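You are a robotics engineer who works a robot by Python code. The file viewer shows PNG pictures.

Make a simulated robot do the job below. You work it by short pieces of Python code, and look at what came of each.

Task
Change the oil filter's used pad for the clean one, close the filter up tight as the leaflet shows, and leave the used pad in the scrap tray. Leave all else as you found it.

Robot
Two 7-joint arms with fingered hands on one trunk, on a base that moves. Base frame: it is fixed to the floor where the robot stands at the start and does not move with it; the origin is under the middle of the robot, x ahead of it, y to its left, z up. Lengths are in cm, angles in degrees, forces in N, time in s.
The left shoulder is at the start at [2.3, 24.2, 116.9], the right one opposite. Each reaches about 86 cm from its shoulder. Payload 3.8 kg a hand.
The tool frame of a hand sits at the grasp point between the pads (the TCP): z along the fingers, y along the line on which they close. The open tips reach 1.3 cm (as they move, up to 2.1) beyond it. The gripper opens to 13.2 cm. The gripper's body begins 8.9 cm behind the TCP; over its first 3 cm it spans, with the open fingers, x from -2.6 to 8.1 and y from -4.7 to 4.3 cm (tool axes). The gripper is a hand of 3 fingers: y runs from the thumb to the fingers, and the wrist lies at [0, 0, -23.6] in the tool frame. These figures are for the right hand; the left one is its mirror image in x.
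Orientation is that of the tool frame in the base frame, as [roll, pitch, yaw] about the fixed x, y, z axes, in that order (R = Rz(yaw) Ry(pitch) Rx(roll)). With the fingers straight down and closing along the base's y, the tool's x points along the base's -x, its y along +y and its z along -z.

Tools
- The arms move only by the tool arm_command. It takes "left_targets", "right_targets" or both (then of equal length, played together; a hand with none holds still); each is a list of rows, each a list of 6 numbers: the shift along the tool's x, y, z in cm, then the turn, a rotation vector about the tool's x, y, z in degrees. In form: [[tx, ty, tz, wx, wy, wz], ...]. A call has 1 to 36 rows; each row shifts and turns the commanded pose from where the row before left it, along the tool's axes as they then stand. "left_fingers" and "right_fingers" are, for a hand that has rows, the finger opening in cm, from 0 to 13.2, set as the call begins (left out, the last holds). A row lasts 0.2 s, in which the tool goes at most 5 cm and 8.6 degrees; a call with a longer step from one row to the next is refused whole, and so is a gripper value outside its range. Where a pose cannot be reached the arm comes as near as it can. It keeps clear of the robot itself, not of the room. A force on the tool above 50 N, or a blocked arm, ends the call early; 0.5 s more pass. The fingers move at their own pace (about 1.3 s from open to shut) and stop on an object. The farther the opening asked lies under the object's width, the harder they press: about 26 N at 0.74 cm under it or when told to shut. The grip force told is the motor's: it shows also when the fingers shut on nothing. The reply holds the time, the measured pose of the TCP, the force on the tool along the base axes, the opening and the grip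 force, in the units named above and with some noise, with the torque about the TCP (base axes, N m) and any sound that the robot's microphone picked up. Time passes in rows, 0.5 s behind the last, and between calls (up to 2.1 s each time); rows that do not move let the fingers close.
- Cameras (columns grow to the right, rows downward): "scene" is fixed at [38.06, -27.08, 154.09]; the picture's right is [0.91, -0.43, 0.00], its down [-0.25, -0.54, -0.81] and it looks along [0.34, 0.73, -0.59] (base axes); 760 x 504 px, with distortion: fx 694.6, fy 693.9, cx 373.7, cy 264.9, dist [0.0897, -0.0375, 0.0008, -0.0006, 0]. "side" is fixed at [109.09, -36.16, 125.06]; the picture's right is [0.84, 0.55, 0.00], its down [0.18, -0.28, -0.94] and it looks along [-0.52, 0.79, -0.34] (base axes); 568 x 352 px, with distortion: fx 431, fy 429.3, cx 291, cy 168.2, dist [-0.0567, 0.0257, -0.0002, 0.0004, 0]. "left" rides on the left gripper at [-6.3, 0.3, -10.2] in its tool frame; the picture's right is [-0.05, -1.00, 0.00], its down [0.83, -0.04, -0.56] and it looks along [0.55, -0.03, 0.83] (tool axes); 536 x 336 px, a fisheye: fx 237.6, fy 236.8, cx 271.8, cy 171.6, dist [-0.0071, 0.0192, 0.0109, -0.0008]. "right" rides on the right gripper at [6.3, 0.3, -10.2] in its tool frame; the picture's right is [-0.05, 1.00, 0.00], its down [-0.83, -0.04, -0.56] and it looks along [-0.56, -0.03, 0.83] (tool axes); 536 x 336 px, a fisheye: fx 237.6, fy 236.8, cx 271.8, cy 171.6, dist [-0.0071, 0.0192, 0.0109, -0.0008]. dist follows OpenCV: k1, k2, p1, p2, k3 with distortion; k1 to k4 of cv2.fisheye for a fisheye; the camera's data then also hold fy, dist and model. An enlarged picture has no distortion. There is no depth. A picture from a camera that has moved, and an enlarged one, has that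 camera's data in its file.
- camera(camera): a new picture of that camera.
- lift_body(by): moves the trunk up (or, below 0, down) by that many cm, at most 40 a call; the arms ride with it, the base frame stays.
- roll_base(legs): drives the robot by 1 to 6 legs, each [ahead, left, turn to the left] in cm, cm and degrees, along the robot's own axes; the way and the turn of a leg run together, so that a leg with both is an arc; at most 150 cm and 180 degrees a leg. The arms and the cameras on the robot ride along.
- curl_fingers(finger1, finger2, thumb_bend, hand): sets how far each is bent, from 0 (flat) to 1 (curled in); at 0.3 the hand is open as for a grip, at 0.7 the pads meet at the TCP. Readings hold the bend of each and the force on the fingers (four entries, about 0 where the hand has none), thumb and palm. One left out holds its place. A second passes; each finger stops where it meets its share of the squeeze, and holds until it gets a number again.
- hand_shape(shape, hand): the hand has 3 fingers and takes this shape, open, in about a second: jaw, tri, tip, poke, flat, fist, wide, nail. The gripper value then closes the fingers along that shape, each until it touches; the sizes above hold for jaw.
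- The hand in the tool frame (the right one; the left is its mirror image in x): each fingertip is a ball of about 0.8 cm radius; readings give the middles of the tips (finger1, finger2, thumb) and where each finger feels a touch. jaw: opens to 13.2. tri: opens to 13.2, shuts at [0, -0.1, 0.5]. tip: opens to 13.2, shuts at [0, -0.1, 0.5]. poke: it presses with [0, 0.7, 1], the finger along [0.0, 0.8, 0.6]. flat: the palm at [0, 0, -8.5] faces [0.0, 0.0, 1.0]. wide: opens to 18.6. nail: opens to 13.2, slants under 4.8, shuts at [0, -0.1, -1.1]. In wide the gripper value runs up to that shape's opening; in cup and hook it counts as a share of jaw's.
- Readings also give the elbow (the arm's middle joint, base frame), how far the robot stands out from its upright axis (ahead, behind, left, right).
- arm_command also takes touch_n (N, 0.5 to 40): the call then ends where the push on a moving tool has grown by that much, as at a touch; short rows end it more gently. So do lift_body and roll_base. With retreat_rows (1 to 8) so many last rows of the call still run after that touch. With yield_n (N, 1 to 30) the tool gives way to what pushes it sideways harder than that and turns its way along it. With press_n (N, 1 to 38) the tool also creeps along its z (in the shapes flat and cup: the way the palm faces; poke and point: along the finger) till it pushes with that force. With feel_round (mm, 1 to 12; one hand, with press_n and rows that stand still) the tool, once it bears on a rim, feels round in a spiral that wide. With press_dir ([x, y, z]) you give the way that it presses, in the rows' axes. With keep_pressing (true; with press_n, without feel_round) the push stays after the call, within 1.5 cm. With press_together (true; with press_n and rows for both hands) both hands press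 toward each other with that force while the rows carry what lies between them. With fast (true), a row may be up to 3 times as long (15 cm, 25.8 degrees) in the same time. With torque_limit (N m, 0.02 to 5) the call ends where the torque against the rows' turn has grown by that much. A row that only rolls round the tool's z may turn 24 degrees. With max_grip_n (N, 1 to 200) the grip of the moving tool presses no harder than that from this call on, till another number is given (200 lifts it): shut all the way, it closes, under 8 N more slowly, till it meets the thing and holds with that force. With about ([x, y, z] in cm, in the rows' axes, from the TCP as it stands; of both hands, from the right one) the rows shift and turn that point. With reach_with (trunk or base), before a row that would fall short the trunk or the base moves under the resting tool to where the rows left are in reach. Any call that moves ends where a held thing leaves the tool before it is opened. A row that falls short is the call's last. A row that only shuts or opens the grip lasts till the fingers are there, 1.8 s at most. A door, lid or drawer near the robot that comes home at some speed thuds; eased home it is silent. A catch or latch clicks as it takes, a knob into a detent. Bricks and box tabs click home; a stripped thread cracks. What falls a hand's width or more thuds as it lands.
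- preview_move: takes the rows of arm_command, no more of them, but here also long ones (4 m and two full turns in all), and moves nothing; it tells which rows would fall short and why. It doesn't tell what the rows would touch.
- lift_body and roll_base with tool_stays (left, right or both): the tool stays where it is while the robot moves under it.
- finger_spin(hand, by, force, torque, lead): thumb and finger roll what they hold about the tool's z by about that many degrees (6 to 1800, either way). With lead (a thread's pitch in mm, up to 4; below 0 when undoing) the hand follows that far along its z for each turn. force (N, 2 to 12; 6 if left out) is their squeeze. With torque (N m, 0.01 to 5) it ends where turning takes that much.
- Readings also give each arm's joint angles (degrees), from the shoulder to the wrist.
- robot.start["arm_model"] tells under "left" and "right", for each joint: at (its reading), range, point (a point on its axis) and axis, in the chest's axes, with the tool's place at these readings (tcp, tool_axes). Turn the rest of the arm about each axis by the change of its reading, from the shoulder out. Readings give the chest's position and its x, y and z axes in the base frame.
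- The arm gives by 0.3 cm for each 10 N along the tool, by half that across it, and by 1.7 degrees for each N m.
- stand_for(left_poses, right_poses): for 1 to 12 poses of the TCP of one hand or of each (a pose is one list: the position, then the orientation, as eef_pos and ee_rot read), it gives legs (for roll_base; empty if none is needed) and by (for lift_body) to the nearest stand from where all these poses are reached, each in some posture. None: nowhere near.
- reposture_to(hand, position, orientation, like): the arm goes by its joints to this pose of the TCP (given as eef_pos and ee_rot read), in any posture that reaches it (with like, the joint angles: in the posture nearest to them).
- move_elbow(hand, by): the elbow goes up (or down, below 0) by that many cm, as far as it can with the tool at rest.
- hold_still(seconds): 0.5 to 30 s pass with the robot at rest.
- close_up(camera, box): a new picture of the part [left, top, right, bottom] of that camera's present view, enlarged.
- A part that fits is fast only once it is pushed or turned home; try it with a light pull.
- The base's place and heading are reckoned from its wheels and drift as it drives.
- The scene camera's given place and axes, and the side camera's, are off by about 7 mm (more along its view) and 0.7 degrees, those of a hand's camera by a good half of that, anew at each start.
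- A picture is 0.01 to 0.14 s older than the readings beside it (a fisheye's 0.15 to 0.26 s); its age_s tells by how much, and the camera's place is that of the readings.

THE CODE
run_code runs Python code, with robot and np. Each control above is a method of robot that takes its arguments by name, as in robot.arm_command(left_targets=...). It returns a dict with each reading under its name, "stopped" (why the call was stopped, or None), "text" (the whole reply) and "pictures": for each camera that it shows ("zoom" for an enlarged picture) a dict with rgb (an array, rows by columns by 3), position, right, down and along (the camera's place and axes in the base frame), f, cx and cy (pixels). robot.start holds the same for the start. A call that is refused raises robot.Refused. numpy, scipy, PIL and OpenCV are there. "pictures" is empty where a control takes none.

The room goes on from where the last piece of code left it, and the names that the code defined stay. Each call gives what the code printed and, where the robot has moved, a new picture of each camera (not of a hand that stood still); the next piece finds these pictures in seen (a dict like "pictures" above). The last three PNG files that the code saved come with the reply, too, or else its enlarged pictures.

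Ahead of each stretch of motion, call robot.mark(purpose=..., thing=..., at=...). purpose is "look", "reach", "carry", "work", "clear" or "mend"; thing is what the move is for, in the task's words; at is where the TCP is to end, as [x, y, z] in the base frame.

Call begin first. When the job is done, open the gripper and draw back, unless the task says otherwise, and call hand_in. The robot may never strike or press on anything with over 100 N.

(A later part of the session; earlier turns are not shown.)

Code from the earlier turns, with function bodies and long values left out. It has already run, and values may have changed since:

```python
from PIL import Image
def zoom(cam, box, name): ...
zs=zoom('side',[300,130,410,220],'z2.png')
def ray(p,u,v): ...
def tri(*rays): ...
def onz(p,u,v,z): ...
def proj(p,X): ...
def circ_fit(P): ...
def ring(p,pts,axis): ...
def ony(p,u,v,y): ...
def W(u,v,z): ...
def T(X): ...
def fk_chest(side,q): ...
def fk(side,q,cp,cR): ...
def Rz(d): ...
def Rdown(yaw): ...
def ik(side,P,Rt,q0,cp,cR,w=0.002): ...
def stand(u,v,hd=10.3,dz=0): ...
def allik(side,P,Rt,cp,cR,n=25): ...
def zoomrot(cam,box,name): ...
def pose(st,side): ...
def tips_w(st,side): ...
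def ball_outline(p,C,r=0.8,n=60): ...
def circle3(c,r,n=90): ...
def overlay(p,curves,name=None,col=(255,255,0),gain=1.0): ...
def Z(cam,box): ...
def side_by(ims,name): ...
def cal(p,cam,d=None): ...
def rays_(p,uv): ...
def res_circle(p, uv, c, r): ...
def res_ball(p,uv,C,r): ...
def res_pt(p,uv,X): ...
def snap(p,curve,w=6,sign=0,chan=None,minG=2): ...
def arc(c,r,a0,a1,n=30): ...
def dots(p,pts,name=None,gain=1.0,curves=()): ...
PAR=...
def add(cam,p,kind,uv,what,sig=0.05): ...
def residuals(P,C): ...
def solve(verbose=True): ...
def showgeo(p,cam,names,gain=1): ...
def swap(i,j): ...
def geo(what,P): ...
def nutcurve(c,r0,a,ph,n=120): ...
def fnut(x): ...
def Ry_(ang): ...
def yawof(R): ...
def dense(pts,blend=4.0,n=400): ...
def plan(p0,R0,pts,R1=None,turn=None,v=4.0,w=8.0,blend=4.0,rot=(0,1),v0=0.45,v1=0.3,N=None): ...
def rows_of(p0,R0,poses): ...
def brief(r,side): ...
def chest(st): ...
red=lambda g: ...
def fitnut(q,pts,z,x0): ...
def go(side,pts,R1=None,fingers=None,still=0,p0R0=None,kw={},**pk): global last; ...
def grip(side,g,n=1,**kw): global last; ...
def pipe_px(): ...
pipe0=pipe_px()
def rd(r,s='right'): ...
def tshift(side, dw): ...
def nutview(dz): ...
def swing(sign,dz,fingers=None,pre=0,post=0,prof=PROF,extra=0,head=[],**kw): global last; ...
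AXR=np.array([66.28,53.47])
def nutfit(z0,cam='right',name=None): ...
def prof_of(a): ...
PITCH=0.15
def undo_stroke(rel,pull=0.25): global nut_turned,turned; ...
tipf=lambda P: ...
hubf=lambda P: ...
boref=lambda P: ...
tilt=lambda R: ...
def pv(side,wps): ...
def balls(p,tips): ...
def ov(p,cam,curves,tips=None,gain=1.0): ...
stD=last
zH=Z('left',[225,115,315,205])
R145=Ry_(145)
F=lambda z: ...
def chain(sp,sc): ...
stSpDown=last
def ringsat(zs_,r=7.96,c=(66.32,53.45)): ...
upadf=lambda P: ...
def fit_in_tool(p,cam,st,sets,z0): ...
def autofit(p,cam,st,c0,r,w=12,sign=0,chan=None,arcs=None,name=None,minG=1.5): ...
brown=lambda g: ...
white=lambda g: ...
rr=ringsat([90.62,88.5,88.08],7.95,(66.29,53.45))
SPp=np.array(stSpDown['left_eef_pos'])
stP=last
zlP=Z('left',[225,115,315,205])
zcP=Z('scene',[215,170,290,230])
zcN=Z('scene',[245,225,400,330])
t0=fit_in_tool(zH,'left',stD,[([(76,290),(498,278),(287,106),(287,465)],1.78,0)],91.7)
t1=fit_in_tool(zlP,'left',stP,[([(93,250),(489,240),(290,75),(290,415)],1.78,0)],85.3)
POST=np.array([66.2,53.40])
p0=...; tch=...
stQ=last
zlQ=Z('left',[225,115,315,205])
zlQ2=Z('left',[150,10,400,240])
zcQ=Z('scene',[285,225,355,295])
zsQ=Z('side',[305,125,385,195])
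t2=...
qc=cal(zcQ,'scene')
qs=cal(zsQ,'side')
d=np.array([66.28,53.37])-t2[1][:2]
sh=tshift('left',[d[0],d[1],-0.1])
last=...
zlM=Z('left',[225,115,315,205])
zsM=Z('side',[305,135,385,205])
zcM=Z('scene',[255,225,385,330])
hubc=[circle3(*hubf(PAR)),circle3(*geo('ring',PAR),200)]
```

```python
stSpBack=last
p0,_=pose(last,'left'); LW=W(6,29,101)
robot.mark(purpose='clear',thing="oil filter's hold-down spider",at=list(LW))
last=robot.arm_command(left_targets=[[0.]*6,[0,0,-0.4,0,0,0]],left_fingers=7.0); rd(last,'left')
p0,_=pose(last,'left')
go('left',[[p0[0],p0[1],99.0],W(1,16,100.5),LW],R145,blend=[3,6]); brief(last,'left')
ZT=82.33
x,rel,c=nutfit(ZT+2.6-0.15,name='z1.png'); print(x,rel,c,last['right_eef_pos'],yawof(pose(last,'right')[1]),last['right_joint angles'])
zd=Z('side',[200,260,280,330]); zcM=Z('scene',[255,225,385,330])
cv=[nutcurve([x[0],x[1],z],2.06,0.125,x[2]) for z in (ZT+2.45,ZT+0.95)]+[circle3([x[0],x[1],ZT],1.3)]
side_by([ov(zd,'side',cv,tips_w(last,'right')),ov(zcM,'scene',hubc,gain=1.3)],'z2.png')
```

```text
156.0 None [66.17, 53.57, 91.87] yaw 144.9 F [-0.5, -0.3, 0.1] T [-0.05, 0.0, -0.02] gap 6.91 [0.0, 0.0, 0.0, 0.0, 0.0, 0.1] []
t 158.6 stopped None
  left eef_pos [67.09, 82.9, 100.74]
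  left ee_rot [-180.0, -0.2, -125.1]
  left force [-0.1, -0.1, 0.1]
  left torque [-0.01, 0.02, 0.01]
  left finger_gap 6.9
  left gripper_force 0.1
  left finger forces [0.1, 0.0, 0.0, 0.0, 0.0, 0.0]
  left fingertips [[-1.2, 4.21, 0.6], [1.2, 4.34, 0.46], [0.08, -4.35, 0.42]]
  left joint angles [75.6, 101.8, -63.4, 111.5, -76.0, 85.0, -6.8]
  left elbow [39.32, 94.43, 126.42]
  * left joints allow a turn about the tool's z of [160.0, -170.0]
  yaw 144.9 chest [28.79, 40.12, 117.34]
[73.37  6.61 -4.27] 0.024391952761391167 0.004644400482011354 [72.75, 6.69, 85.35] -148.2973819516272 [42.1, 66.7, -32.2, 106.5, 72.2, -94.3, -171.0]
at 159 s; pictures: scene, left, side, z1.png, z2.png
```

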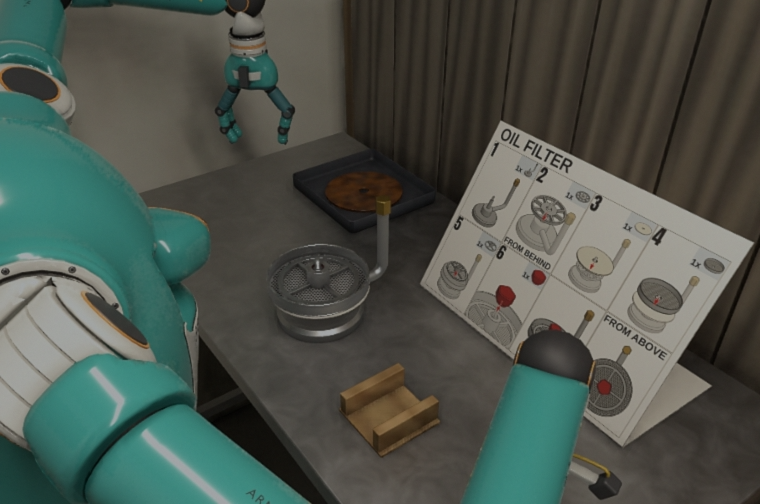

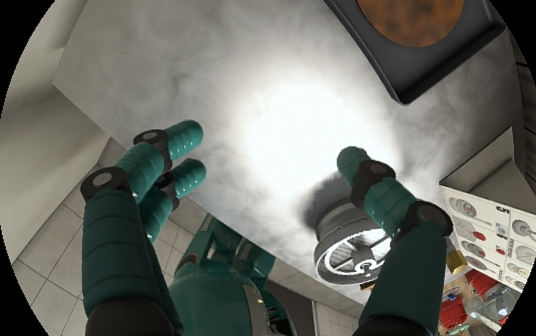

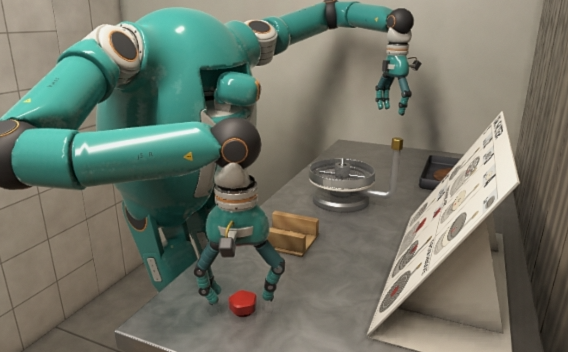

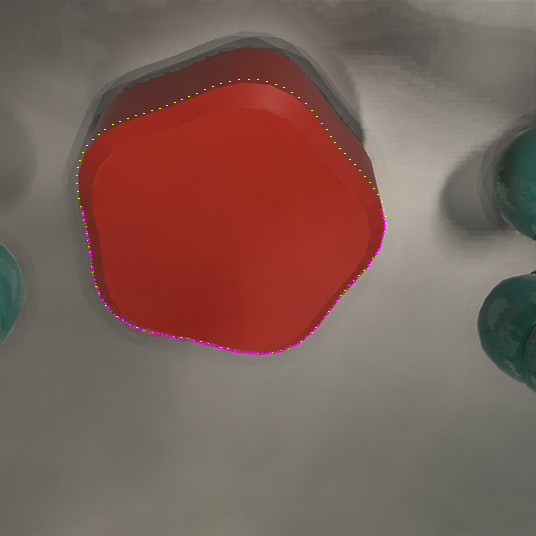

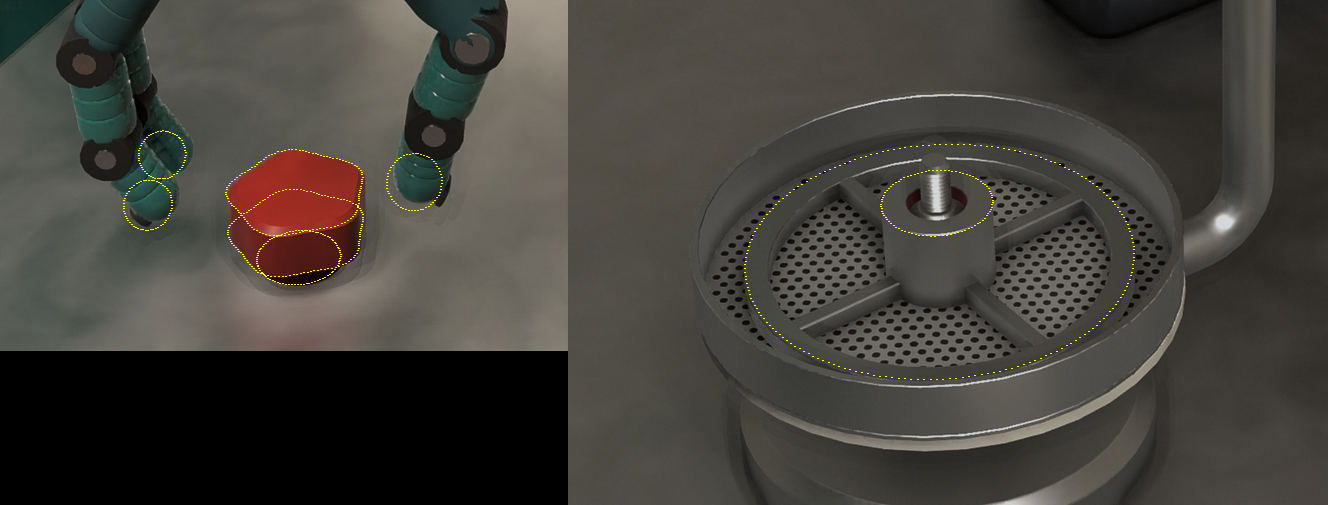

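```python
NP=np.array([73.37,6.61,84.3])
robot.mark(purpose='reach',thing="oil filter's red nut",at=list(NP))
go('right',[NP],Ry_(-149.0),N=2); rd(last)
last=robot.arm_command(right_targets=[[0.]*6]*5,right_fingers=0,max_grip_n=8); brief(last,'right')
stR=last
print(nutfit(ZT+2.45))
zd=Z('side',[205,265,275,325]); zz=Z('right',[200,90,350,230])
side_by([ov(zd,'side',[],tips_w(last,'right')),Image.fromarray(zz['rgb'])],'z1.png')
p0,R0=pose(last,'right')
ptsN=[[p0[0],p0[1],94.0],[67,36,99.5],[*AXR,100.0],[*AXR,96.6]]
ps=plan(p0,R0,ptsN,Ry_(-106),blend=[6,10,2.3],rot=(0.3,0.92),v0=0.3); print(len(ps))
print(robot.preview_move(right_targets=rows_of(p0,R0,ps))['text'])
```

```text
159.4 None [73.39, 6.65, 84.28] yaw -148.7 F [0.2, -0.1, -0.3] T [0.0, 0.0, 0.0] gap 6.42 [0.0, 0.0, 0.0, 0.1, 0.0, 0.0] []
t 162.0 stopped None
  right eef_pos [73.4, 6.63, 84.27]
  right ee_rot [-179.9, 0.1, -58.7]
  right force [-0.2, -0.2, 0.1]
  right torque [0.01, 0.0, -0.01]
  right finger_gap 3.33
  right gripper_force 8.1
  right finger forces [4.7, 3.1, 0.0, 0.1, 7.5, 0.1]
  right fingertips [[1.23, 2.61, 0.54], [-1.18, 2.39, 0.5], [0.05, -2.58, 0.35]]
  right joint angles [42.5, 65.4, -33.1, 104.2, 71.5, -93.7, -171.7]
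  right elbow [48.88, -9.93, 106.66]
  * left_mean force [-0.14, -0.08, -0.02]
  * right_mean force [-0.08, 0.09, 0.02]
  * right_touch [[0.97, 1.94, 0.68], [-0.76, 1.93, 0.55], [0.15, -2.03, 0.41]]
  * right joints allow a turn about the tool's z of [350.0, 0.0]
  yaw -148.7 chest [28.79, 40.11, 117.34]
(array([73.3 ,  6.39, -4.22]), np.float64(0.4847511086625502), np.float64(0.007759772186292529))
17
every row is in reach
right fingertips at the last pose, as now bent (base frame): [[66.9, 50.7, 95.8], [64.7, 51.5, 95.9], [67.2, 56.0, 96.0]]
at 162 s; pictures: scene, right, side, z1.png
```

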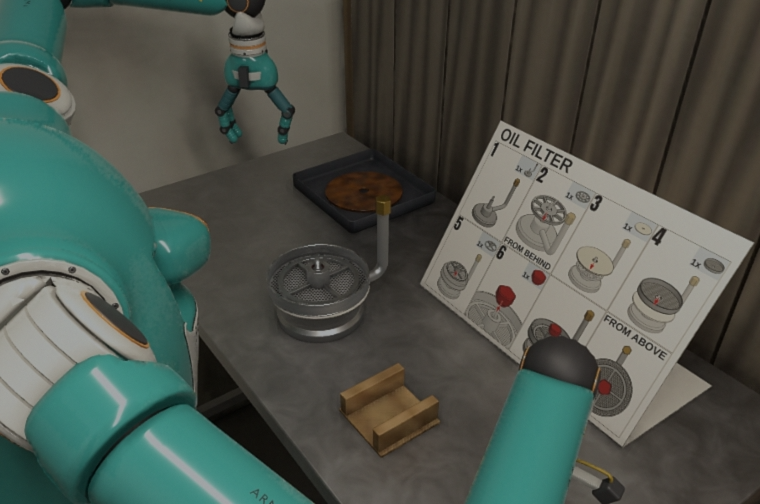

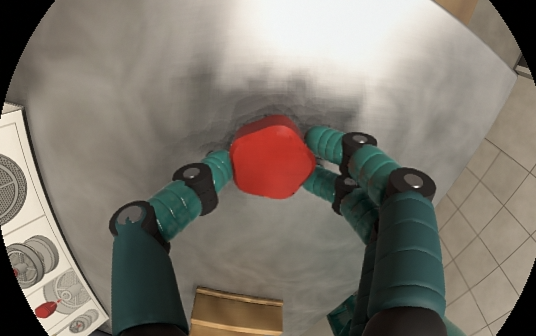

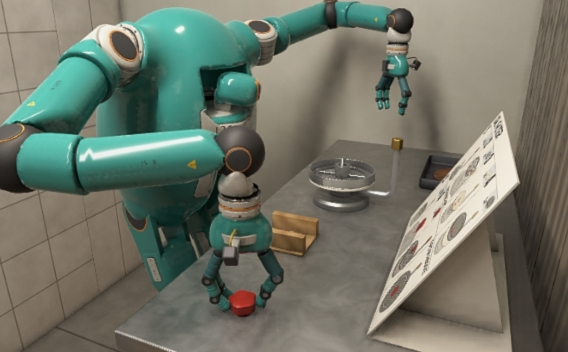

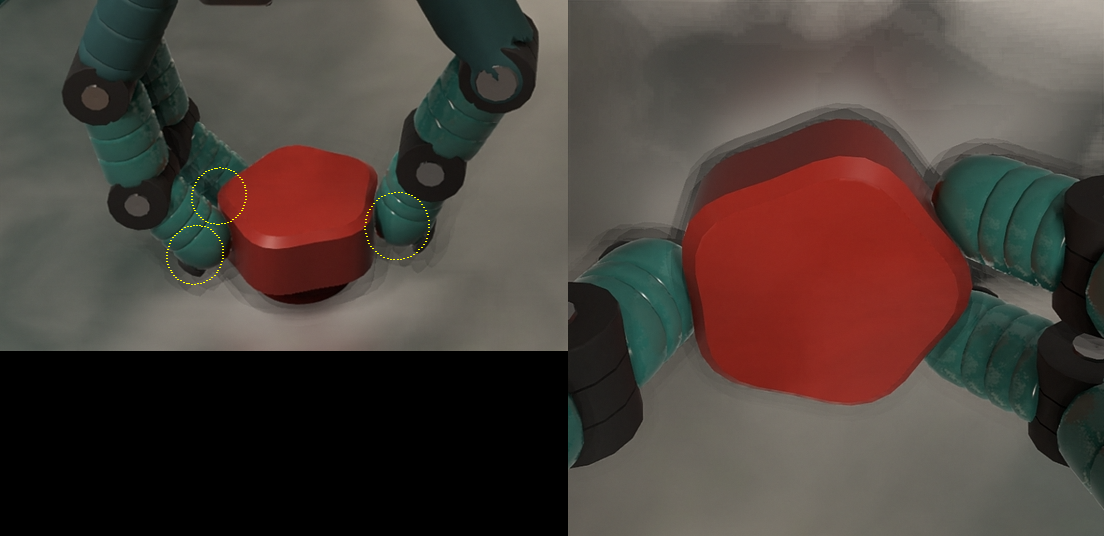

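```python
Rn=Ry_(-104); off=Rn@np.array([0.13,0.15,0])
tgt=np.r_[np.array([66.27,53.44])-off[:2],96.15]
robot.mark(purpose='carry',thing="oil filter's red nut",at=[tgt[0],tgt[1],94.3])
p0,R0=pose(last,'right')
go('right',[[p0[0],p0[1],94.0],[67,36,99.0],[*tgt[:2],99.5],tgt],Rn,blend=[6,10,2.3],rot=(0.3,0.92),v0=0.3,still=2); brief(last,'right')
stS=last
zsS=Z('side',[325,138,360,172]); zrS=Z('right',[200,80,350,230]); zrS2=Z('right',[150,0,400,240]); zlS=Z('left',[340,225,420,305])
zb_=last['right_eef_pos'][2]-1.95
x,rel,c=nutfit(zb_+2.45); print(x,rel,c,tgt)
cv=[nutcurve([x[0],x[1],z],2.06,0.125,x[2]) for z in (zb_+2.45,zb_+0.95)]+[circle3([x[0],x[1],zb_],1.3)]
side_by([ov(zsS,'side',cv+[circle3(tipf(PAR),0.4)]),ov(zrS,'right',cv[:2]+hubc)],'z1.png')
side_by([ov(zrS2,'right',hubc),Image.fromarray(zlS['rgb'])],'z2.png')
```

```text
t 165.9 stopped None
  right eef_pos [66.42, 53.67, 96.14]
  right ee_rot [179.9, 0.0, -14.4]
  right force [-0.1, -0.5, -1.6]
  right torque [0.05, 0.0, 0.03]
  right finger_gap 3.36
  right gripper_force 8.1
  right finger forces [4.5, 2.9, 0.1, 0.1, 7.3, 0.0]
  right fingertips [[1.23, 2.61, 0.54], [-1.18, 2.39, 0.5], [0.05, -2.58, 0.35]]
  right joint angles [98.5, 12.2, -68.1, 85.1, 86.2, -94.9, -162.8]
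  right elbow [64.95, 24.09, 117.34]
  * left_mean force [-0.2, -0.14, -0.11]
  * right_mean force [-0.2, -0.01, -0.96]
  * right_touch [[0.96, 2.03, 0.59], [-0.83, 1.95, 0.49], [0.06, -2.05, 0.31]]
  * right joints allow a turn about the tool's z of [340.0, -10.0]
  yaw -104.4 chest [28.77, 40.12, 117.35]
[ 66.53  53.61 -33.77] -1.3664689394173593 0.09191738784225009 [66.18 53.62 96.15]
at 166 s; pictures: scene, right, side, z1.png, z2.png
```

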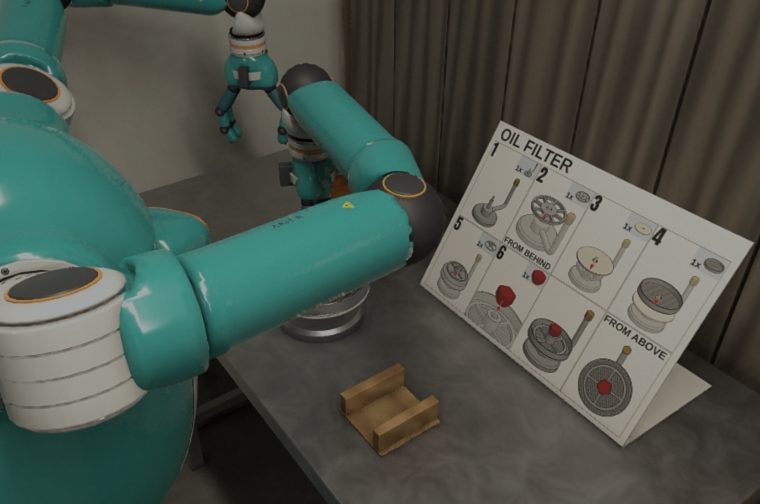

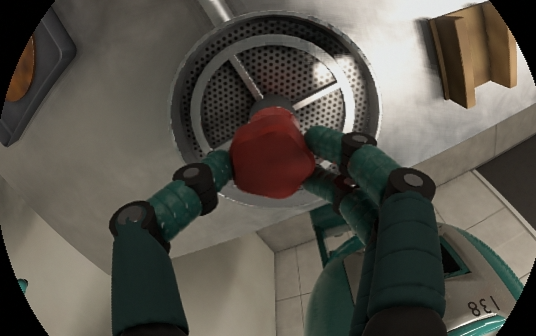

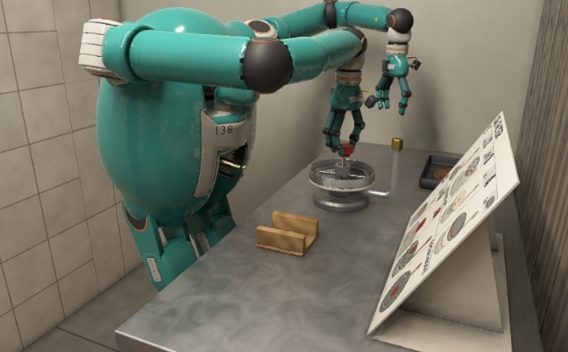

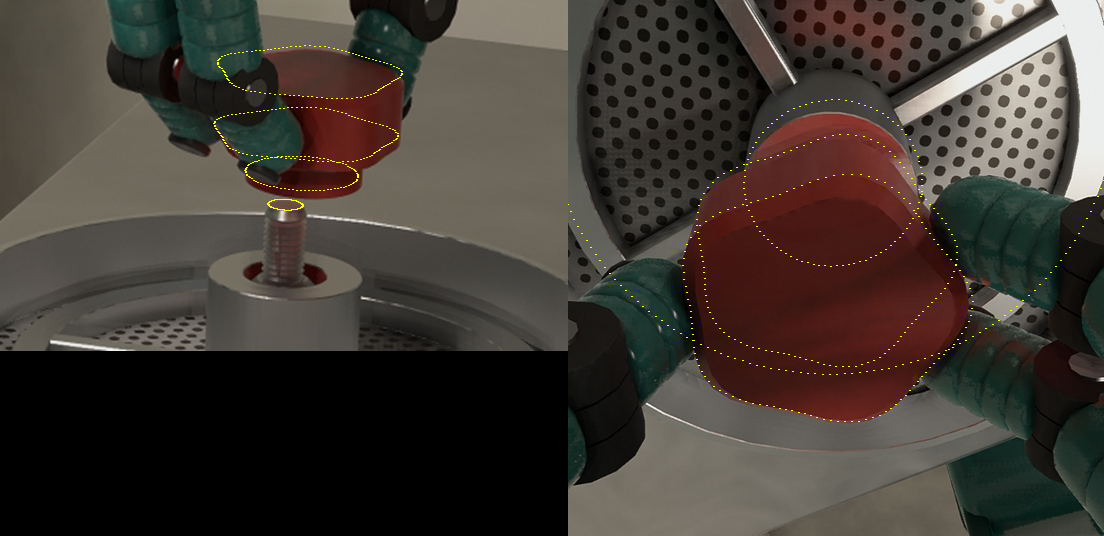

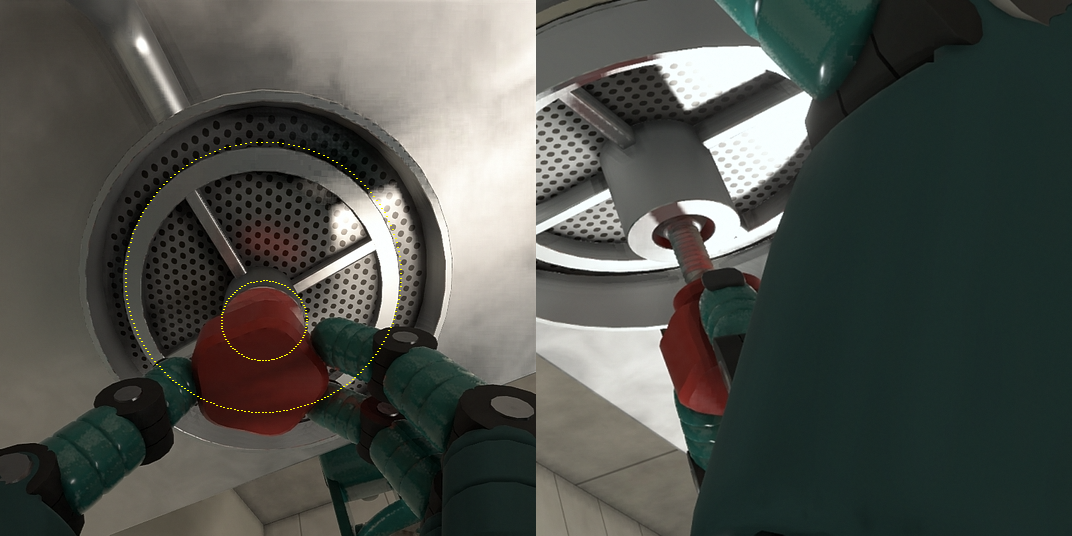

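```python
sh=tshift('right',[-0.42,-0.12,-0.25])
last=robot.arm_command(right_targets=[[*sh,0,0,0]]+[[0.]*6]*2); rd(last)
zsS=Z('side',[330,143,355,167]); zrS=Z('right',[200,80,350,230]); zlS=Z('left',[350,245,400,295])
zb_=last['right_eef_pos'][2]-2.1
x,rel,c=nutfit(zb_+2.45); print(x,rel,c)
cv=[nutcurve([x[0],x[1],z],2.06,0.125,x[2]) for z in (zb_+2.45,zb_+0.95)]+[circle3([x[0],x[1],zb_],1.3)]
side_by([ov(zsS,'side',[circle3(tipf(PAR),0.4)]),ov(zrS,'right',cv[:2]+hubc[:1],gain=1.3),Image.fromarray(zlS['rgb'])],'z1.png')
```

```text
166.6 None [66.0, 53.67, 95.75] yaw -104.5 F [-0.34, -0.04, -0.15] T [0.01, -0.01, 0.0] gap 3.36 [4.5, 2.9, 0.1, 0.1, 7.2, 0.0] []
[ 65.97  53.54 -33.26] -0.7625676477769332 0.056579970725060595
at 167 s; pictures: scene, right, side, z1.png
```

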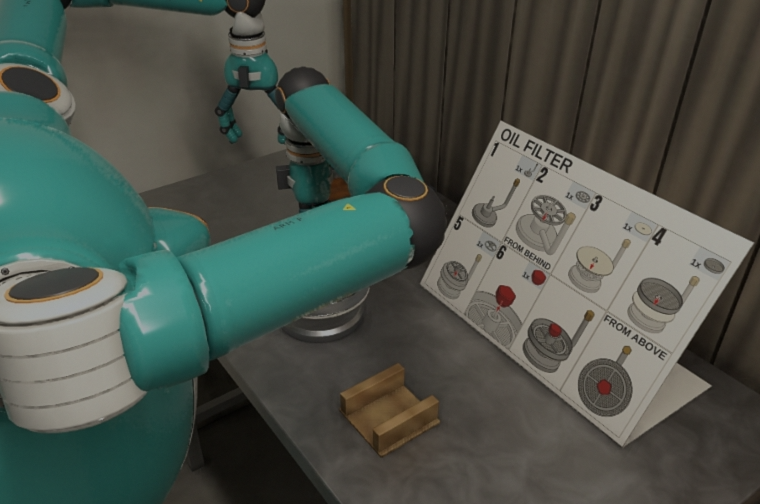

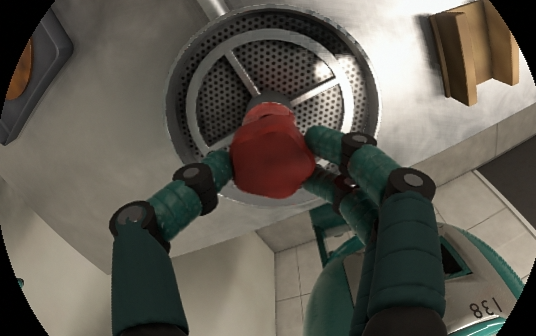

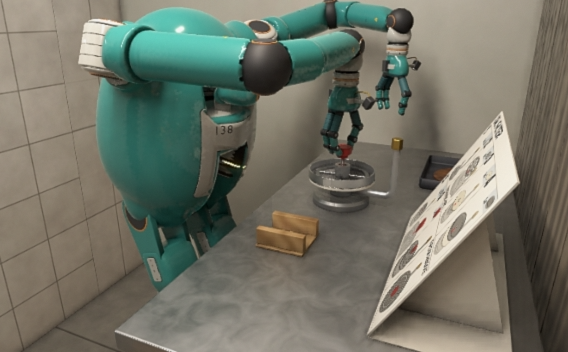

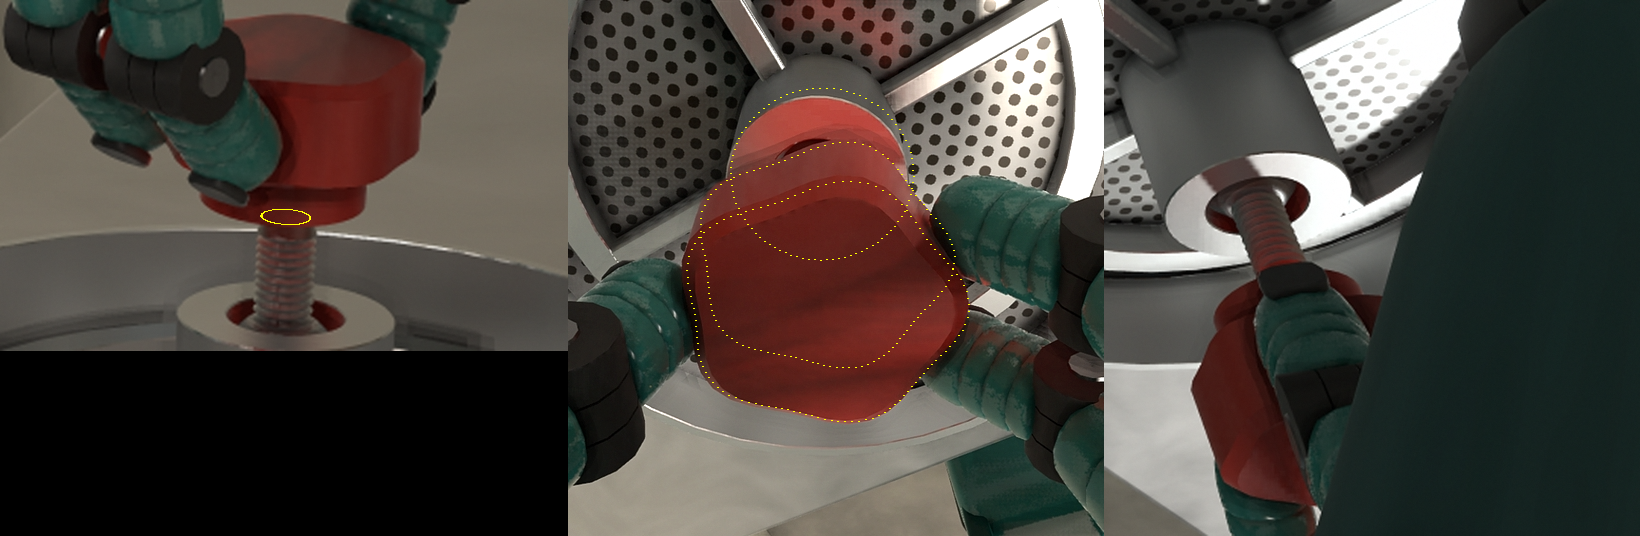

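```python
sh=tshift('right',[0.04,0,-0.2])
last=robot.arm_command(right_targets=[[*sh,0,0,0]]+[[0,0,0.22,0,0,0]]*7,touch_n=3); rd(last); print(last.get('right_touch'),last['right_fingertips'])
zsS=Z('side',[330,143,355,167]); zrS=Z('right',[200,80,350,230]); zlS=Z('left',[350,245,400,295])
side_by([ov(zsS,'side',[circle3(tipf(PAR),0.4),circle3([66.27,53.42,92.35],1.3)]),ov(zrS,'right',[],gain=1.3),Image.fromarray(zlS['rgb'])],'z1.png')
```

```text
168.9 stopped in row 8 (right hand): the force on the tool changed by as much as was asked; the commanded pose now lies on the row's line, as far along as the tool got [66.04, 53.42, 94.28] yaw -104.4 F [1.0, 0.6, 0.5] T [-0.03, 0.0, 0.03] gap 3.32 [5.1, 3.1, 0.0, 0.1, 8.0, 0.1] []
[[1.05, 1.93, 0.59], [-0.8, 1.88, 0.54], [0.08, -1.97, 0.39]] [[1.23, 2.61, 0.54], [-1.18, 2.39, 0.5], [0.05, -2.58, 0.35]]
at 169 s; pictures: scene, right, side, z1.png
```

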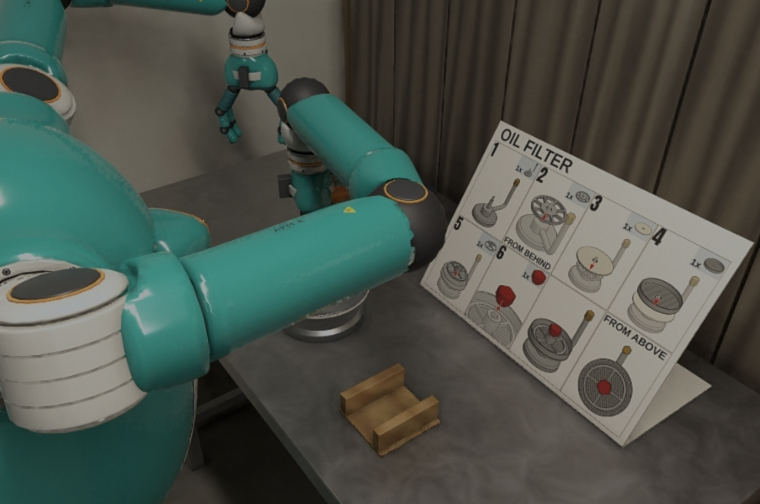

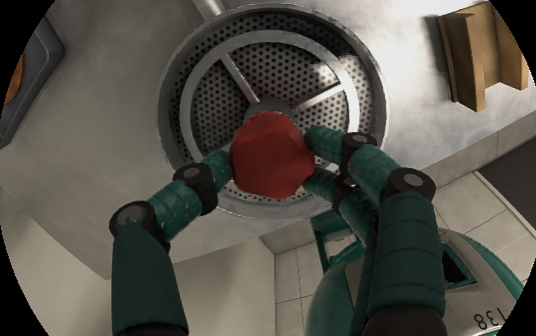

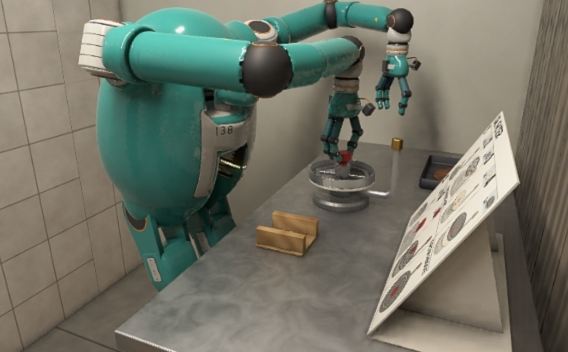

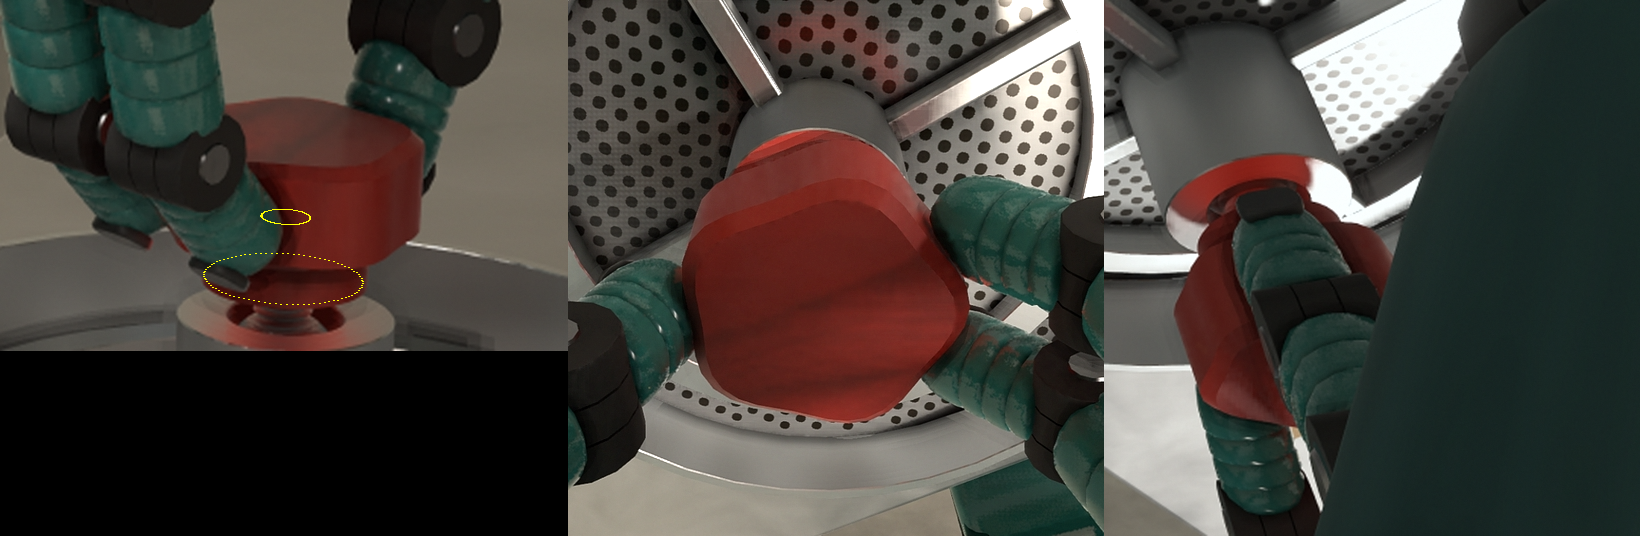

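```python
AB=[0.05,0.12,0]
robot.mark(purpose='work',thing="oil filter's red nut",at=[66.05,53.45,94.15])
a=324.
pf=np.r_[6,12,np.full(13,22.6),12.2]; pf*=a/pf.sum()
last=robot.arm_command(right_targets=[[0,0,0,0,0,float(x)] for x in pf]+[[0.]*6]*2,about=AB,press_n=3,torque_limit=0.3)
rd(last); print(last.get('right_touch'),last['right_fingertips'],last['right_joint angles']); print([l for l in last['text'].split('\n') if not l.startswith(('left_','right_'))])
def nutview2(zb):
    zsS=Z('side',[330,146,355,170]); zrS=Z('right',[200,80,350,230])
    side_by([ov(zsS,'side',[circle3([66.27,53.42,zb],1.3),circle3(*hubf(PAR))]),ov(zrS,'right',[],gain=1.3)],'z1.png')
nutview2(92.2); print(pipe_px()[0]-pipe0[0])
```

```text
173.2 None [66.06, 53.47, 94.04] yaw -68.5 F [-0.89, -1.52, 2.83] T [0.02, 0.02, 0.02] gap 3.4 [5.7, 3.4, 0.0, 0.1, 8.2, 0.0] []
[[0.97, 2.02, 0.52], [-0.81, 1.84, 0.5], [0.25, -1.98, 0.38]] [[1.21, 2.63, 0.5], [-1.18, 2.39, 0.5], [0.05, -2.58, 0.35]] [79.9, 1.7, -48.6, 85.8, 61.6, -114.7, 155.4]
['time: 173.2', "right joints allow a turn about the tool's z of: [10.0, -330.0]", 'trunk travel left (down, up): [-47.0, 1.1]', 'robot x, y, heading: [29.73, 39.79, 0.9]', 'stands out: [45.3, 28.0, 61.7, 31.6]', 'chest position: [28.79, 40.09, 117.3]', 'chest axes: [[0.9841, 0.0146, -0.177], [-0.0148, 0.9999, 0.0002], [0.177, 0.0024, 0.9842]]']
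[-0.05  0.16]
at 173 s; pictures: scene, right, side, z1.png
```

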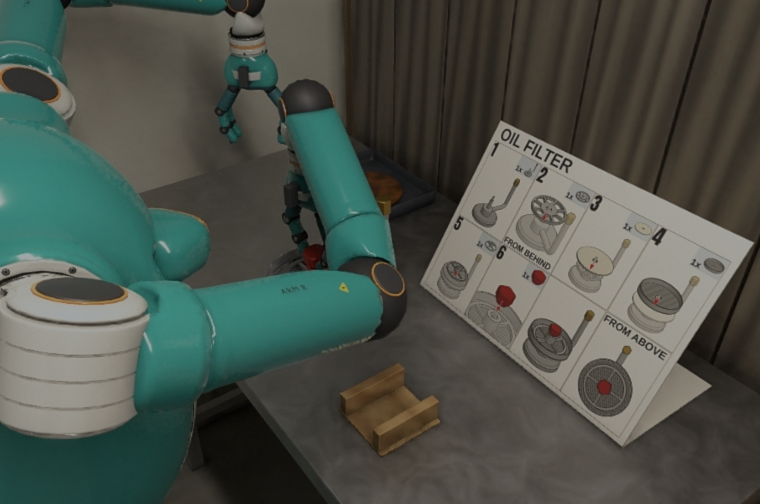

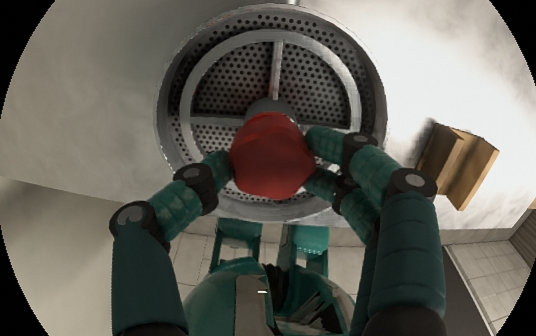

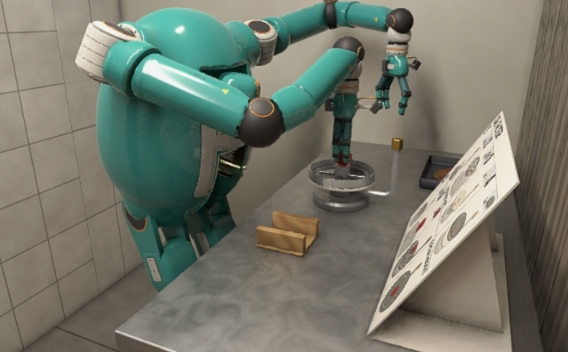

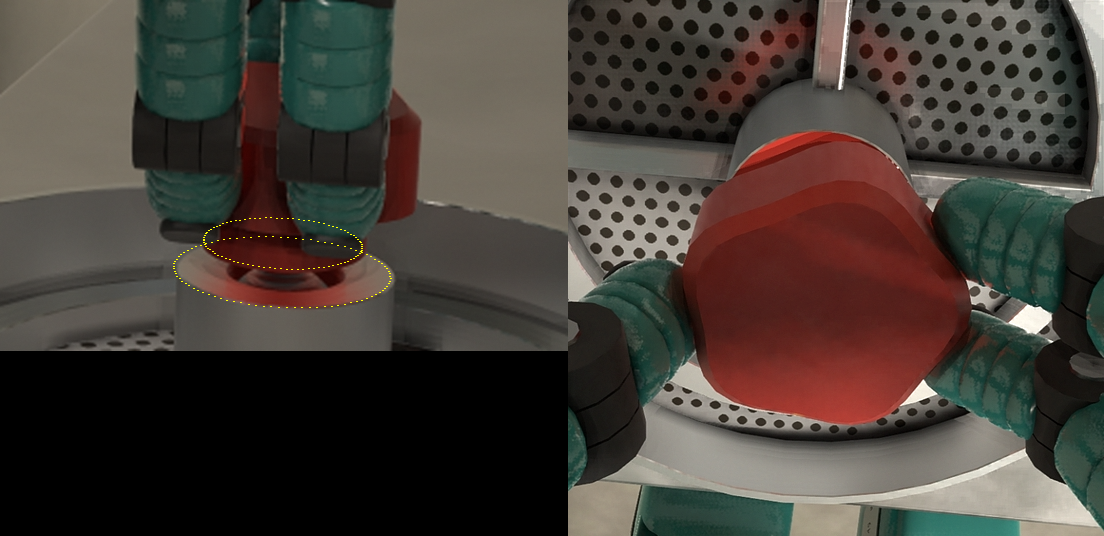

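```python
AXR=np.array([66.11,53.35]); AB=[0,0,0]; nb=92.19
def tight_stroke(back=288,fwd=288,g=10,tl=0.2,rate=23.9,zoff=0.0):
    global nb,last
    zt=nb+2.05
    robot.mark(purpose='work',thing="oil filter's red nut",at=[*AXR,zt-PITCH*fwd/360])
    d=(AXR-np.array(last['right_eef_pos'][:2]))*0.7
    zc=last['right_eef_pos'][2]-last['right_mean force'][2]*0.04
    sh=tshift('right',[d[0],d[1],zt-zc])
    swing(-1,0,fingers=5.5,head=[[*sh,0,0,0]],prof=prof_of(back)); rd(last)
    grip('right',0,n=1,max_grip_n=g); rd(last); print(last['right_fingertips'])
    n=int(np.ceil(fwd/rate+1)); pf=np.r_[0.5,np.ones(n-2),0.5]; pf*=fwd/pf.sum()
    y0=last['right_joint angles'][6]
    swing(+1,-PITCH*fwd/360-0.03,post=2,prof=pf,torque_limit=tl); rd(last); print(last['right_fingertips'],last['right_joint angles'],last['right_elbow'])
    nb-=PITCH*(last['right_joint angles'][6]-y0)/360; print('nb',nb)
for i in range(2):
    tight_stroke()
    if last['stopped']: break
print(nutfit(nb+2.45))
nutview2(nb)
zq=Z('side',[300,130,410,220]); side_by([Image.fromarray(zq['rgb']),Image.fromarray(zs['rgb'])],'z2.png')
```

```text
176.6 None [66.01, 53.39, 94.29] yaw -140.1 F [0.4, 0.5, 0.3] T [0.0, 0.0, -0.01] gap 5.41 [0.0, 0.0, 0.0, 0.0, 0.1, 0.1] []
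177.9 None [66.06, 53.42, 94.24] yaw -140.3 F [0.14, 0.05, -0.2] T [0.0, -0.05, -0.04] gap 3.57 [3.5, 3.1, 0.0, 0.1, 7.6, 0.0] []
[[1.23, 2.53, 0.53], [-1.21, 2.55, 0.47], [-0.03, -2.77, 0.39]]
181.2 None [66.09, 53.42, 94.19] yaw -68.5 F [2.6, -0.59, 0.15] T [-0.02, -0.02, 0.03] gap 3.52 [7.0, 4.5, 0.1, 0.1, 8.9, 0.0] []
[[1.14, 2.59, 0.48], [-1.21, 2.55, 0.47], [0.04, -2.7, 0.36]] [91.3, 9.7, -62.7, 86.3, 77.9, -100.7, 161.2] [64.12, 24.14, 113.04]
nb 92.070375
185.5 None [66.05, 53.43, 94.16] yaw -140.0 F [0.9, -0.6, 0.8] T [-0.03, -0.01, 0.0] gap 5.42 [0.1, 0.0, 0.0, 0.1, 0.0, 0.0] []
186.8 None [66.02, 53.38, 94.08] yaw -140.2 F [-0.02, -0.32, 0.07] T [0.0, 0.01, -0.02] gap 3.49 [1.9, 1.5, 0.0, 0.1, 2.4, 0.0] []
[[1.18, 2.28, 0.59], [-1.21, 2.22, 0.59], [-0.03, -3.13, 0.39]]
190.2 None [66.28, 53.25, 94.11] yaw -68.4 F [3.09, -1.66, 0.04] T [-0.02, -0.02, 0.03] gap 3.35 [7.1, 5.2, 0.1, 0.1, 8.8, 0.1] []
[[1.18, 2.28, 0.59], [-1.22, 2.37, 0.48], [-0.01, -2.97, 0.43]] [91.7, 10.0, -63.5, 86.1, 78.5, -100.0, 160.9] [64.37, 24.1, 113.16]
nb 91.95083333333334
(array([66.21, 53.51,  7.99]), np.float64(4.390917302371847), np.float64(0.011089759624163061))
at 190 s; pictures: scene, side, z1.png, z2.png
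```

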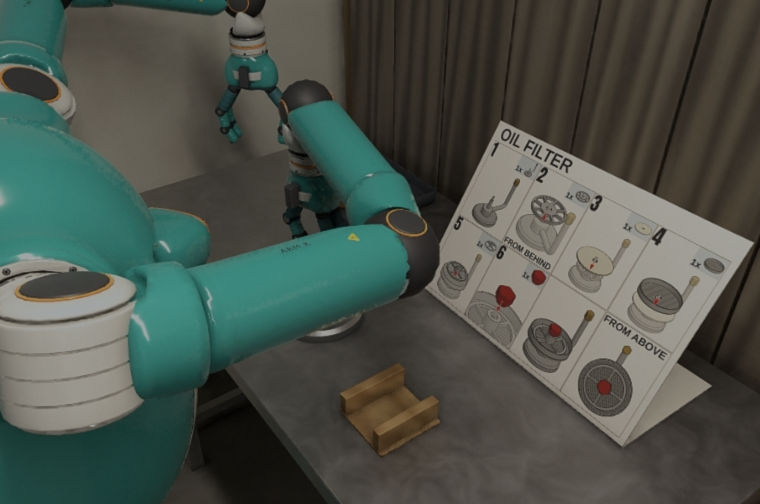

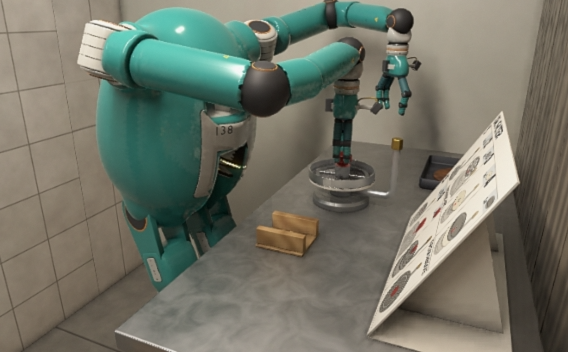

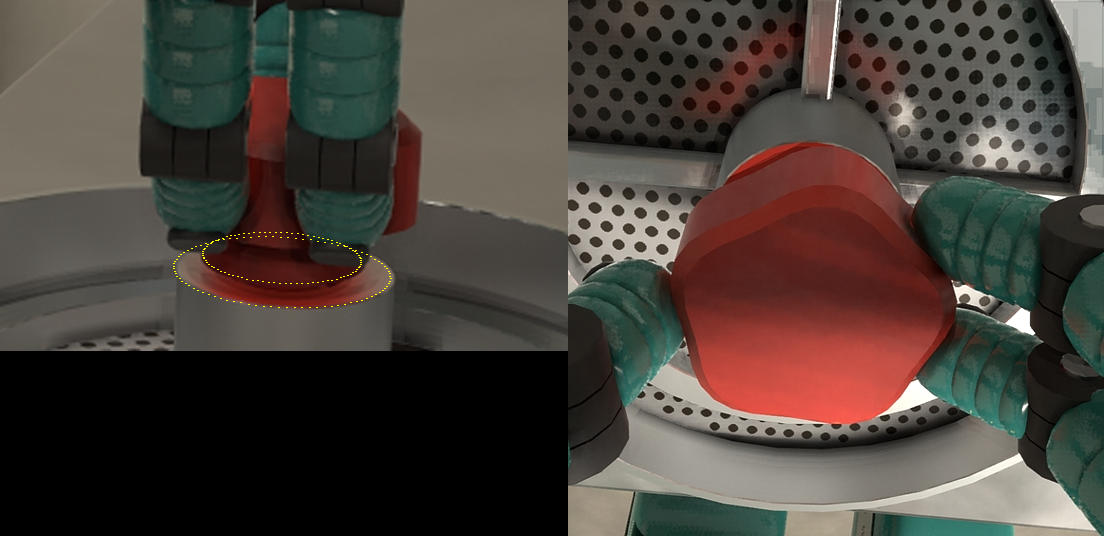

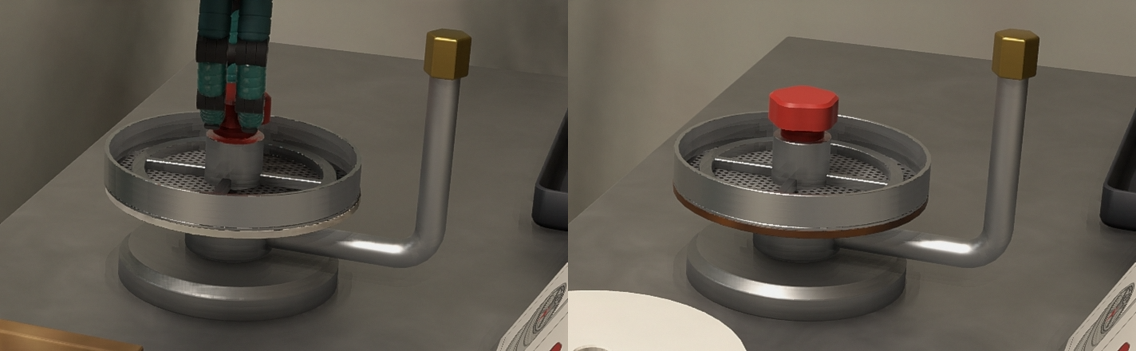

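```python
AXR=np.array([66.2,53.38])
tight_stroke(back=284,fwd=286,g=12)
print(nutfit(nb+2.45))
zs_n=Z('side',[333,156,353,172]); zl_n=Z('left',[352,240,392,280])
side_by([ov(zs_n,'side',[circle3([66.27,53.42,nb],1.3)],gain=1.4),Image.fromarray(zl_n['rgb'])],'z1.png')
```

```text
193.4 None [66.06, 53.5, 93.87] yaw -144.2 F [0.5, 0.3, 0.2] T [0.0, -0.01, -0.01] gap 5.57 [0.1, 0.0, 0.0, 0.0, 0.1, 0.0] []
194.9 None [66.04, 53.5, 93.86] yaw -144.4 F [-0.05, 0.16, 0.19] T [0.01, -0.01, -0.02] gap 3.37 [3.5, 2.5, 0.0, 0.1, 6.1, 0.0] []
[[1.17, 2.31, 0.52], [-1.18, 2.2, 0.51], [0.01, -2.91, 0.54]]
198.0 None [66.06, 53.34, 93.8] yaw -70.6 F [1.34, -2.84, 0.44] T [-0.08, -0.05, 0.01] gap 3.28 [7.9, 5.3, 0.0, 0.0, 10.4, 0.0] []
[[1.13, 2.44, 0.62], [-1.18, 2.2, 0.51], [0.05, -2.74, 0.44]] [91.1, 9.9, -63.4, 86.2, 78.3, -100.0, 163.0] [64.72, 23.83, 112.98]
nb 91.832125
(array([66.17, 53.46, 82.81]), np.float64(9.414498125194655), np.float64(0.016548177358859446))
at 198 s; pictures: scene, side, z1.png
```

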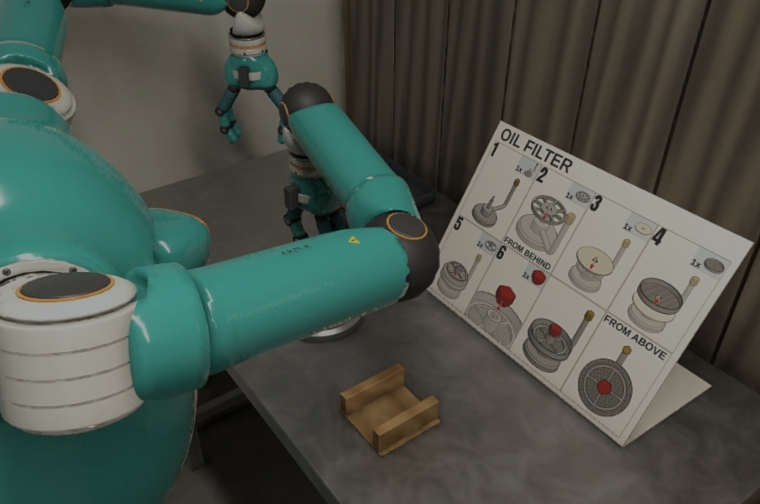

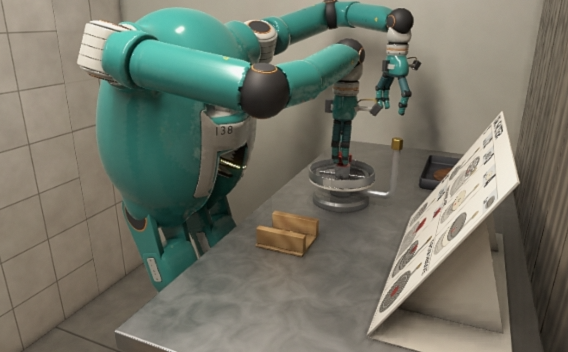

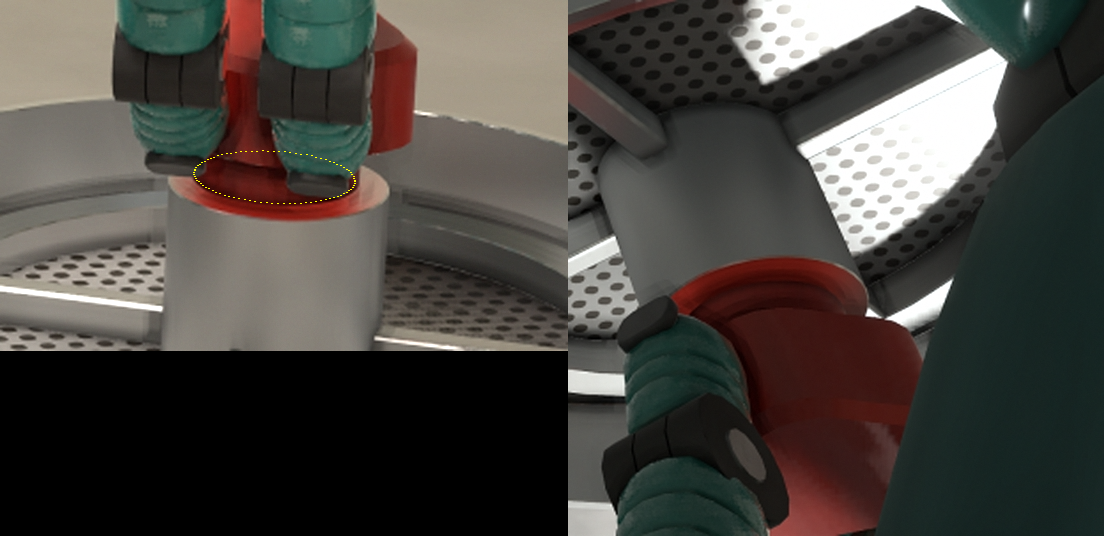

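```python
AXR=np.array([66.15,53.38])
tight_stroke(back=279,fwd=279,g=22,tl=0.15,rate=10)
print(last['stopped']); print(nutfit(nb+2.45), pipe_px()[0]-pipe0[0])
zs_n=Z('side',[333,156,353,172]); zl_n=Z('left',[352,240,392,280]); zq=Z('side',[300,130,410,220])
side_by([ov(zs_n,'side',[circle3([66.27,53.42,nb],1.3)],gain=1.4),Image.fromarray(zl_n['rgb'])],'z1.png')
side_by([Image.fromarray(zq['rgb']),Image.fromarray(zs['rgb'])],'z2.png')
```

```text
201.4 None [66.1, 53.56, 93.93] yaw -151.0 F [-0.5, 0.2, 0.7] T [0.0, -0.01, 0.09] gap 5.48 [0.0, 0.1, 0.0, 0.0, 0.0, 0.0] []
202.9 None [66.13, 53.66, 93.96] yaw -151.1 F [-0.27, -0.06, -0.28] T [0.03, 0.01, 0.04] gap 3.35 [6.7, 5.4, 0.0, 0.0, 11.7, 0.0] []
[[1.24, 2.39, 0.53], [-1.15, 2.25, 0.49], [-0.04, -2.71, 0.34]]
209.2 None [65.94, 53.32, 93.78] yaw -70.3 F [-1.8, -4.26, 2.9] T [-0.07, -0.04, 0.02] gap 3.35 [13.0, 11.2, 0.0, 0.0, 20.0, 0.1] []
[[1.24, 2.39, 0.53], [-1.2, 2.08, 0.39], [-0.04, -2.61, 0.36]] [91.1, 9.8, -63.6, 85.9, 78.3, -99.9, 162.7] [64.39, 24.16, 113.15]
nb 91.71629166666668
None
(array([66.12, 53.47, 30.64]), np.float64(28.93383912209717), np.float64(0.03243207784334631)) [-0.06  0.16]
at 209 s; pictures: scene, side, z1.png, z2.png
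```

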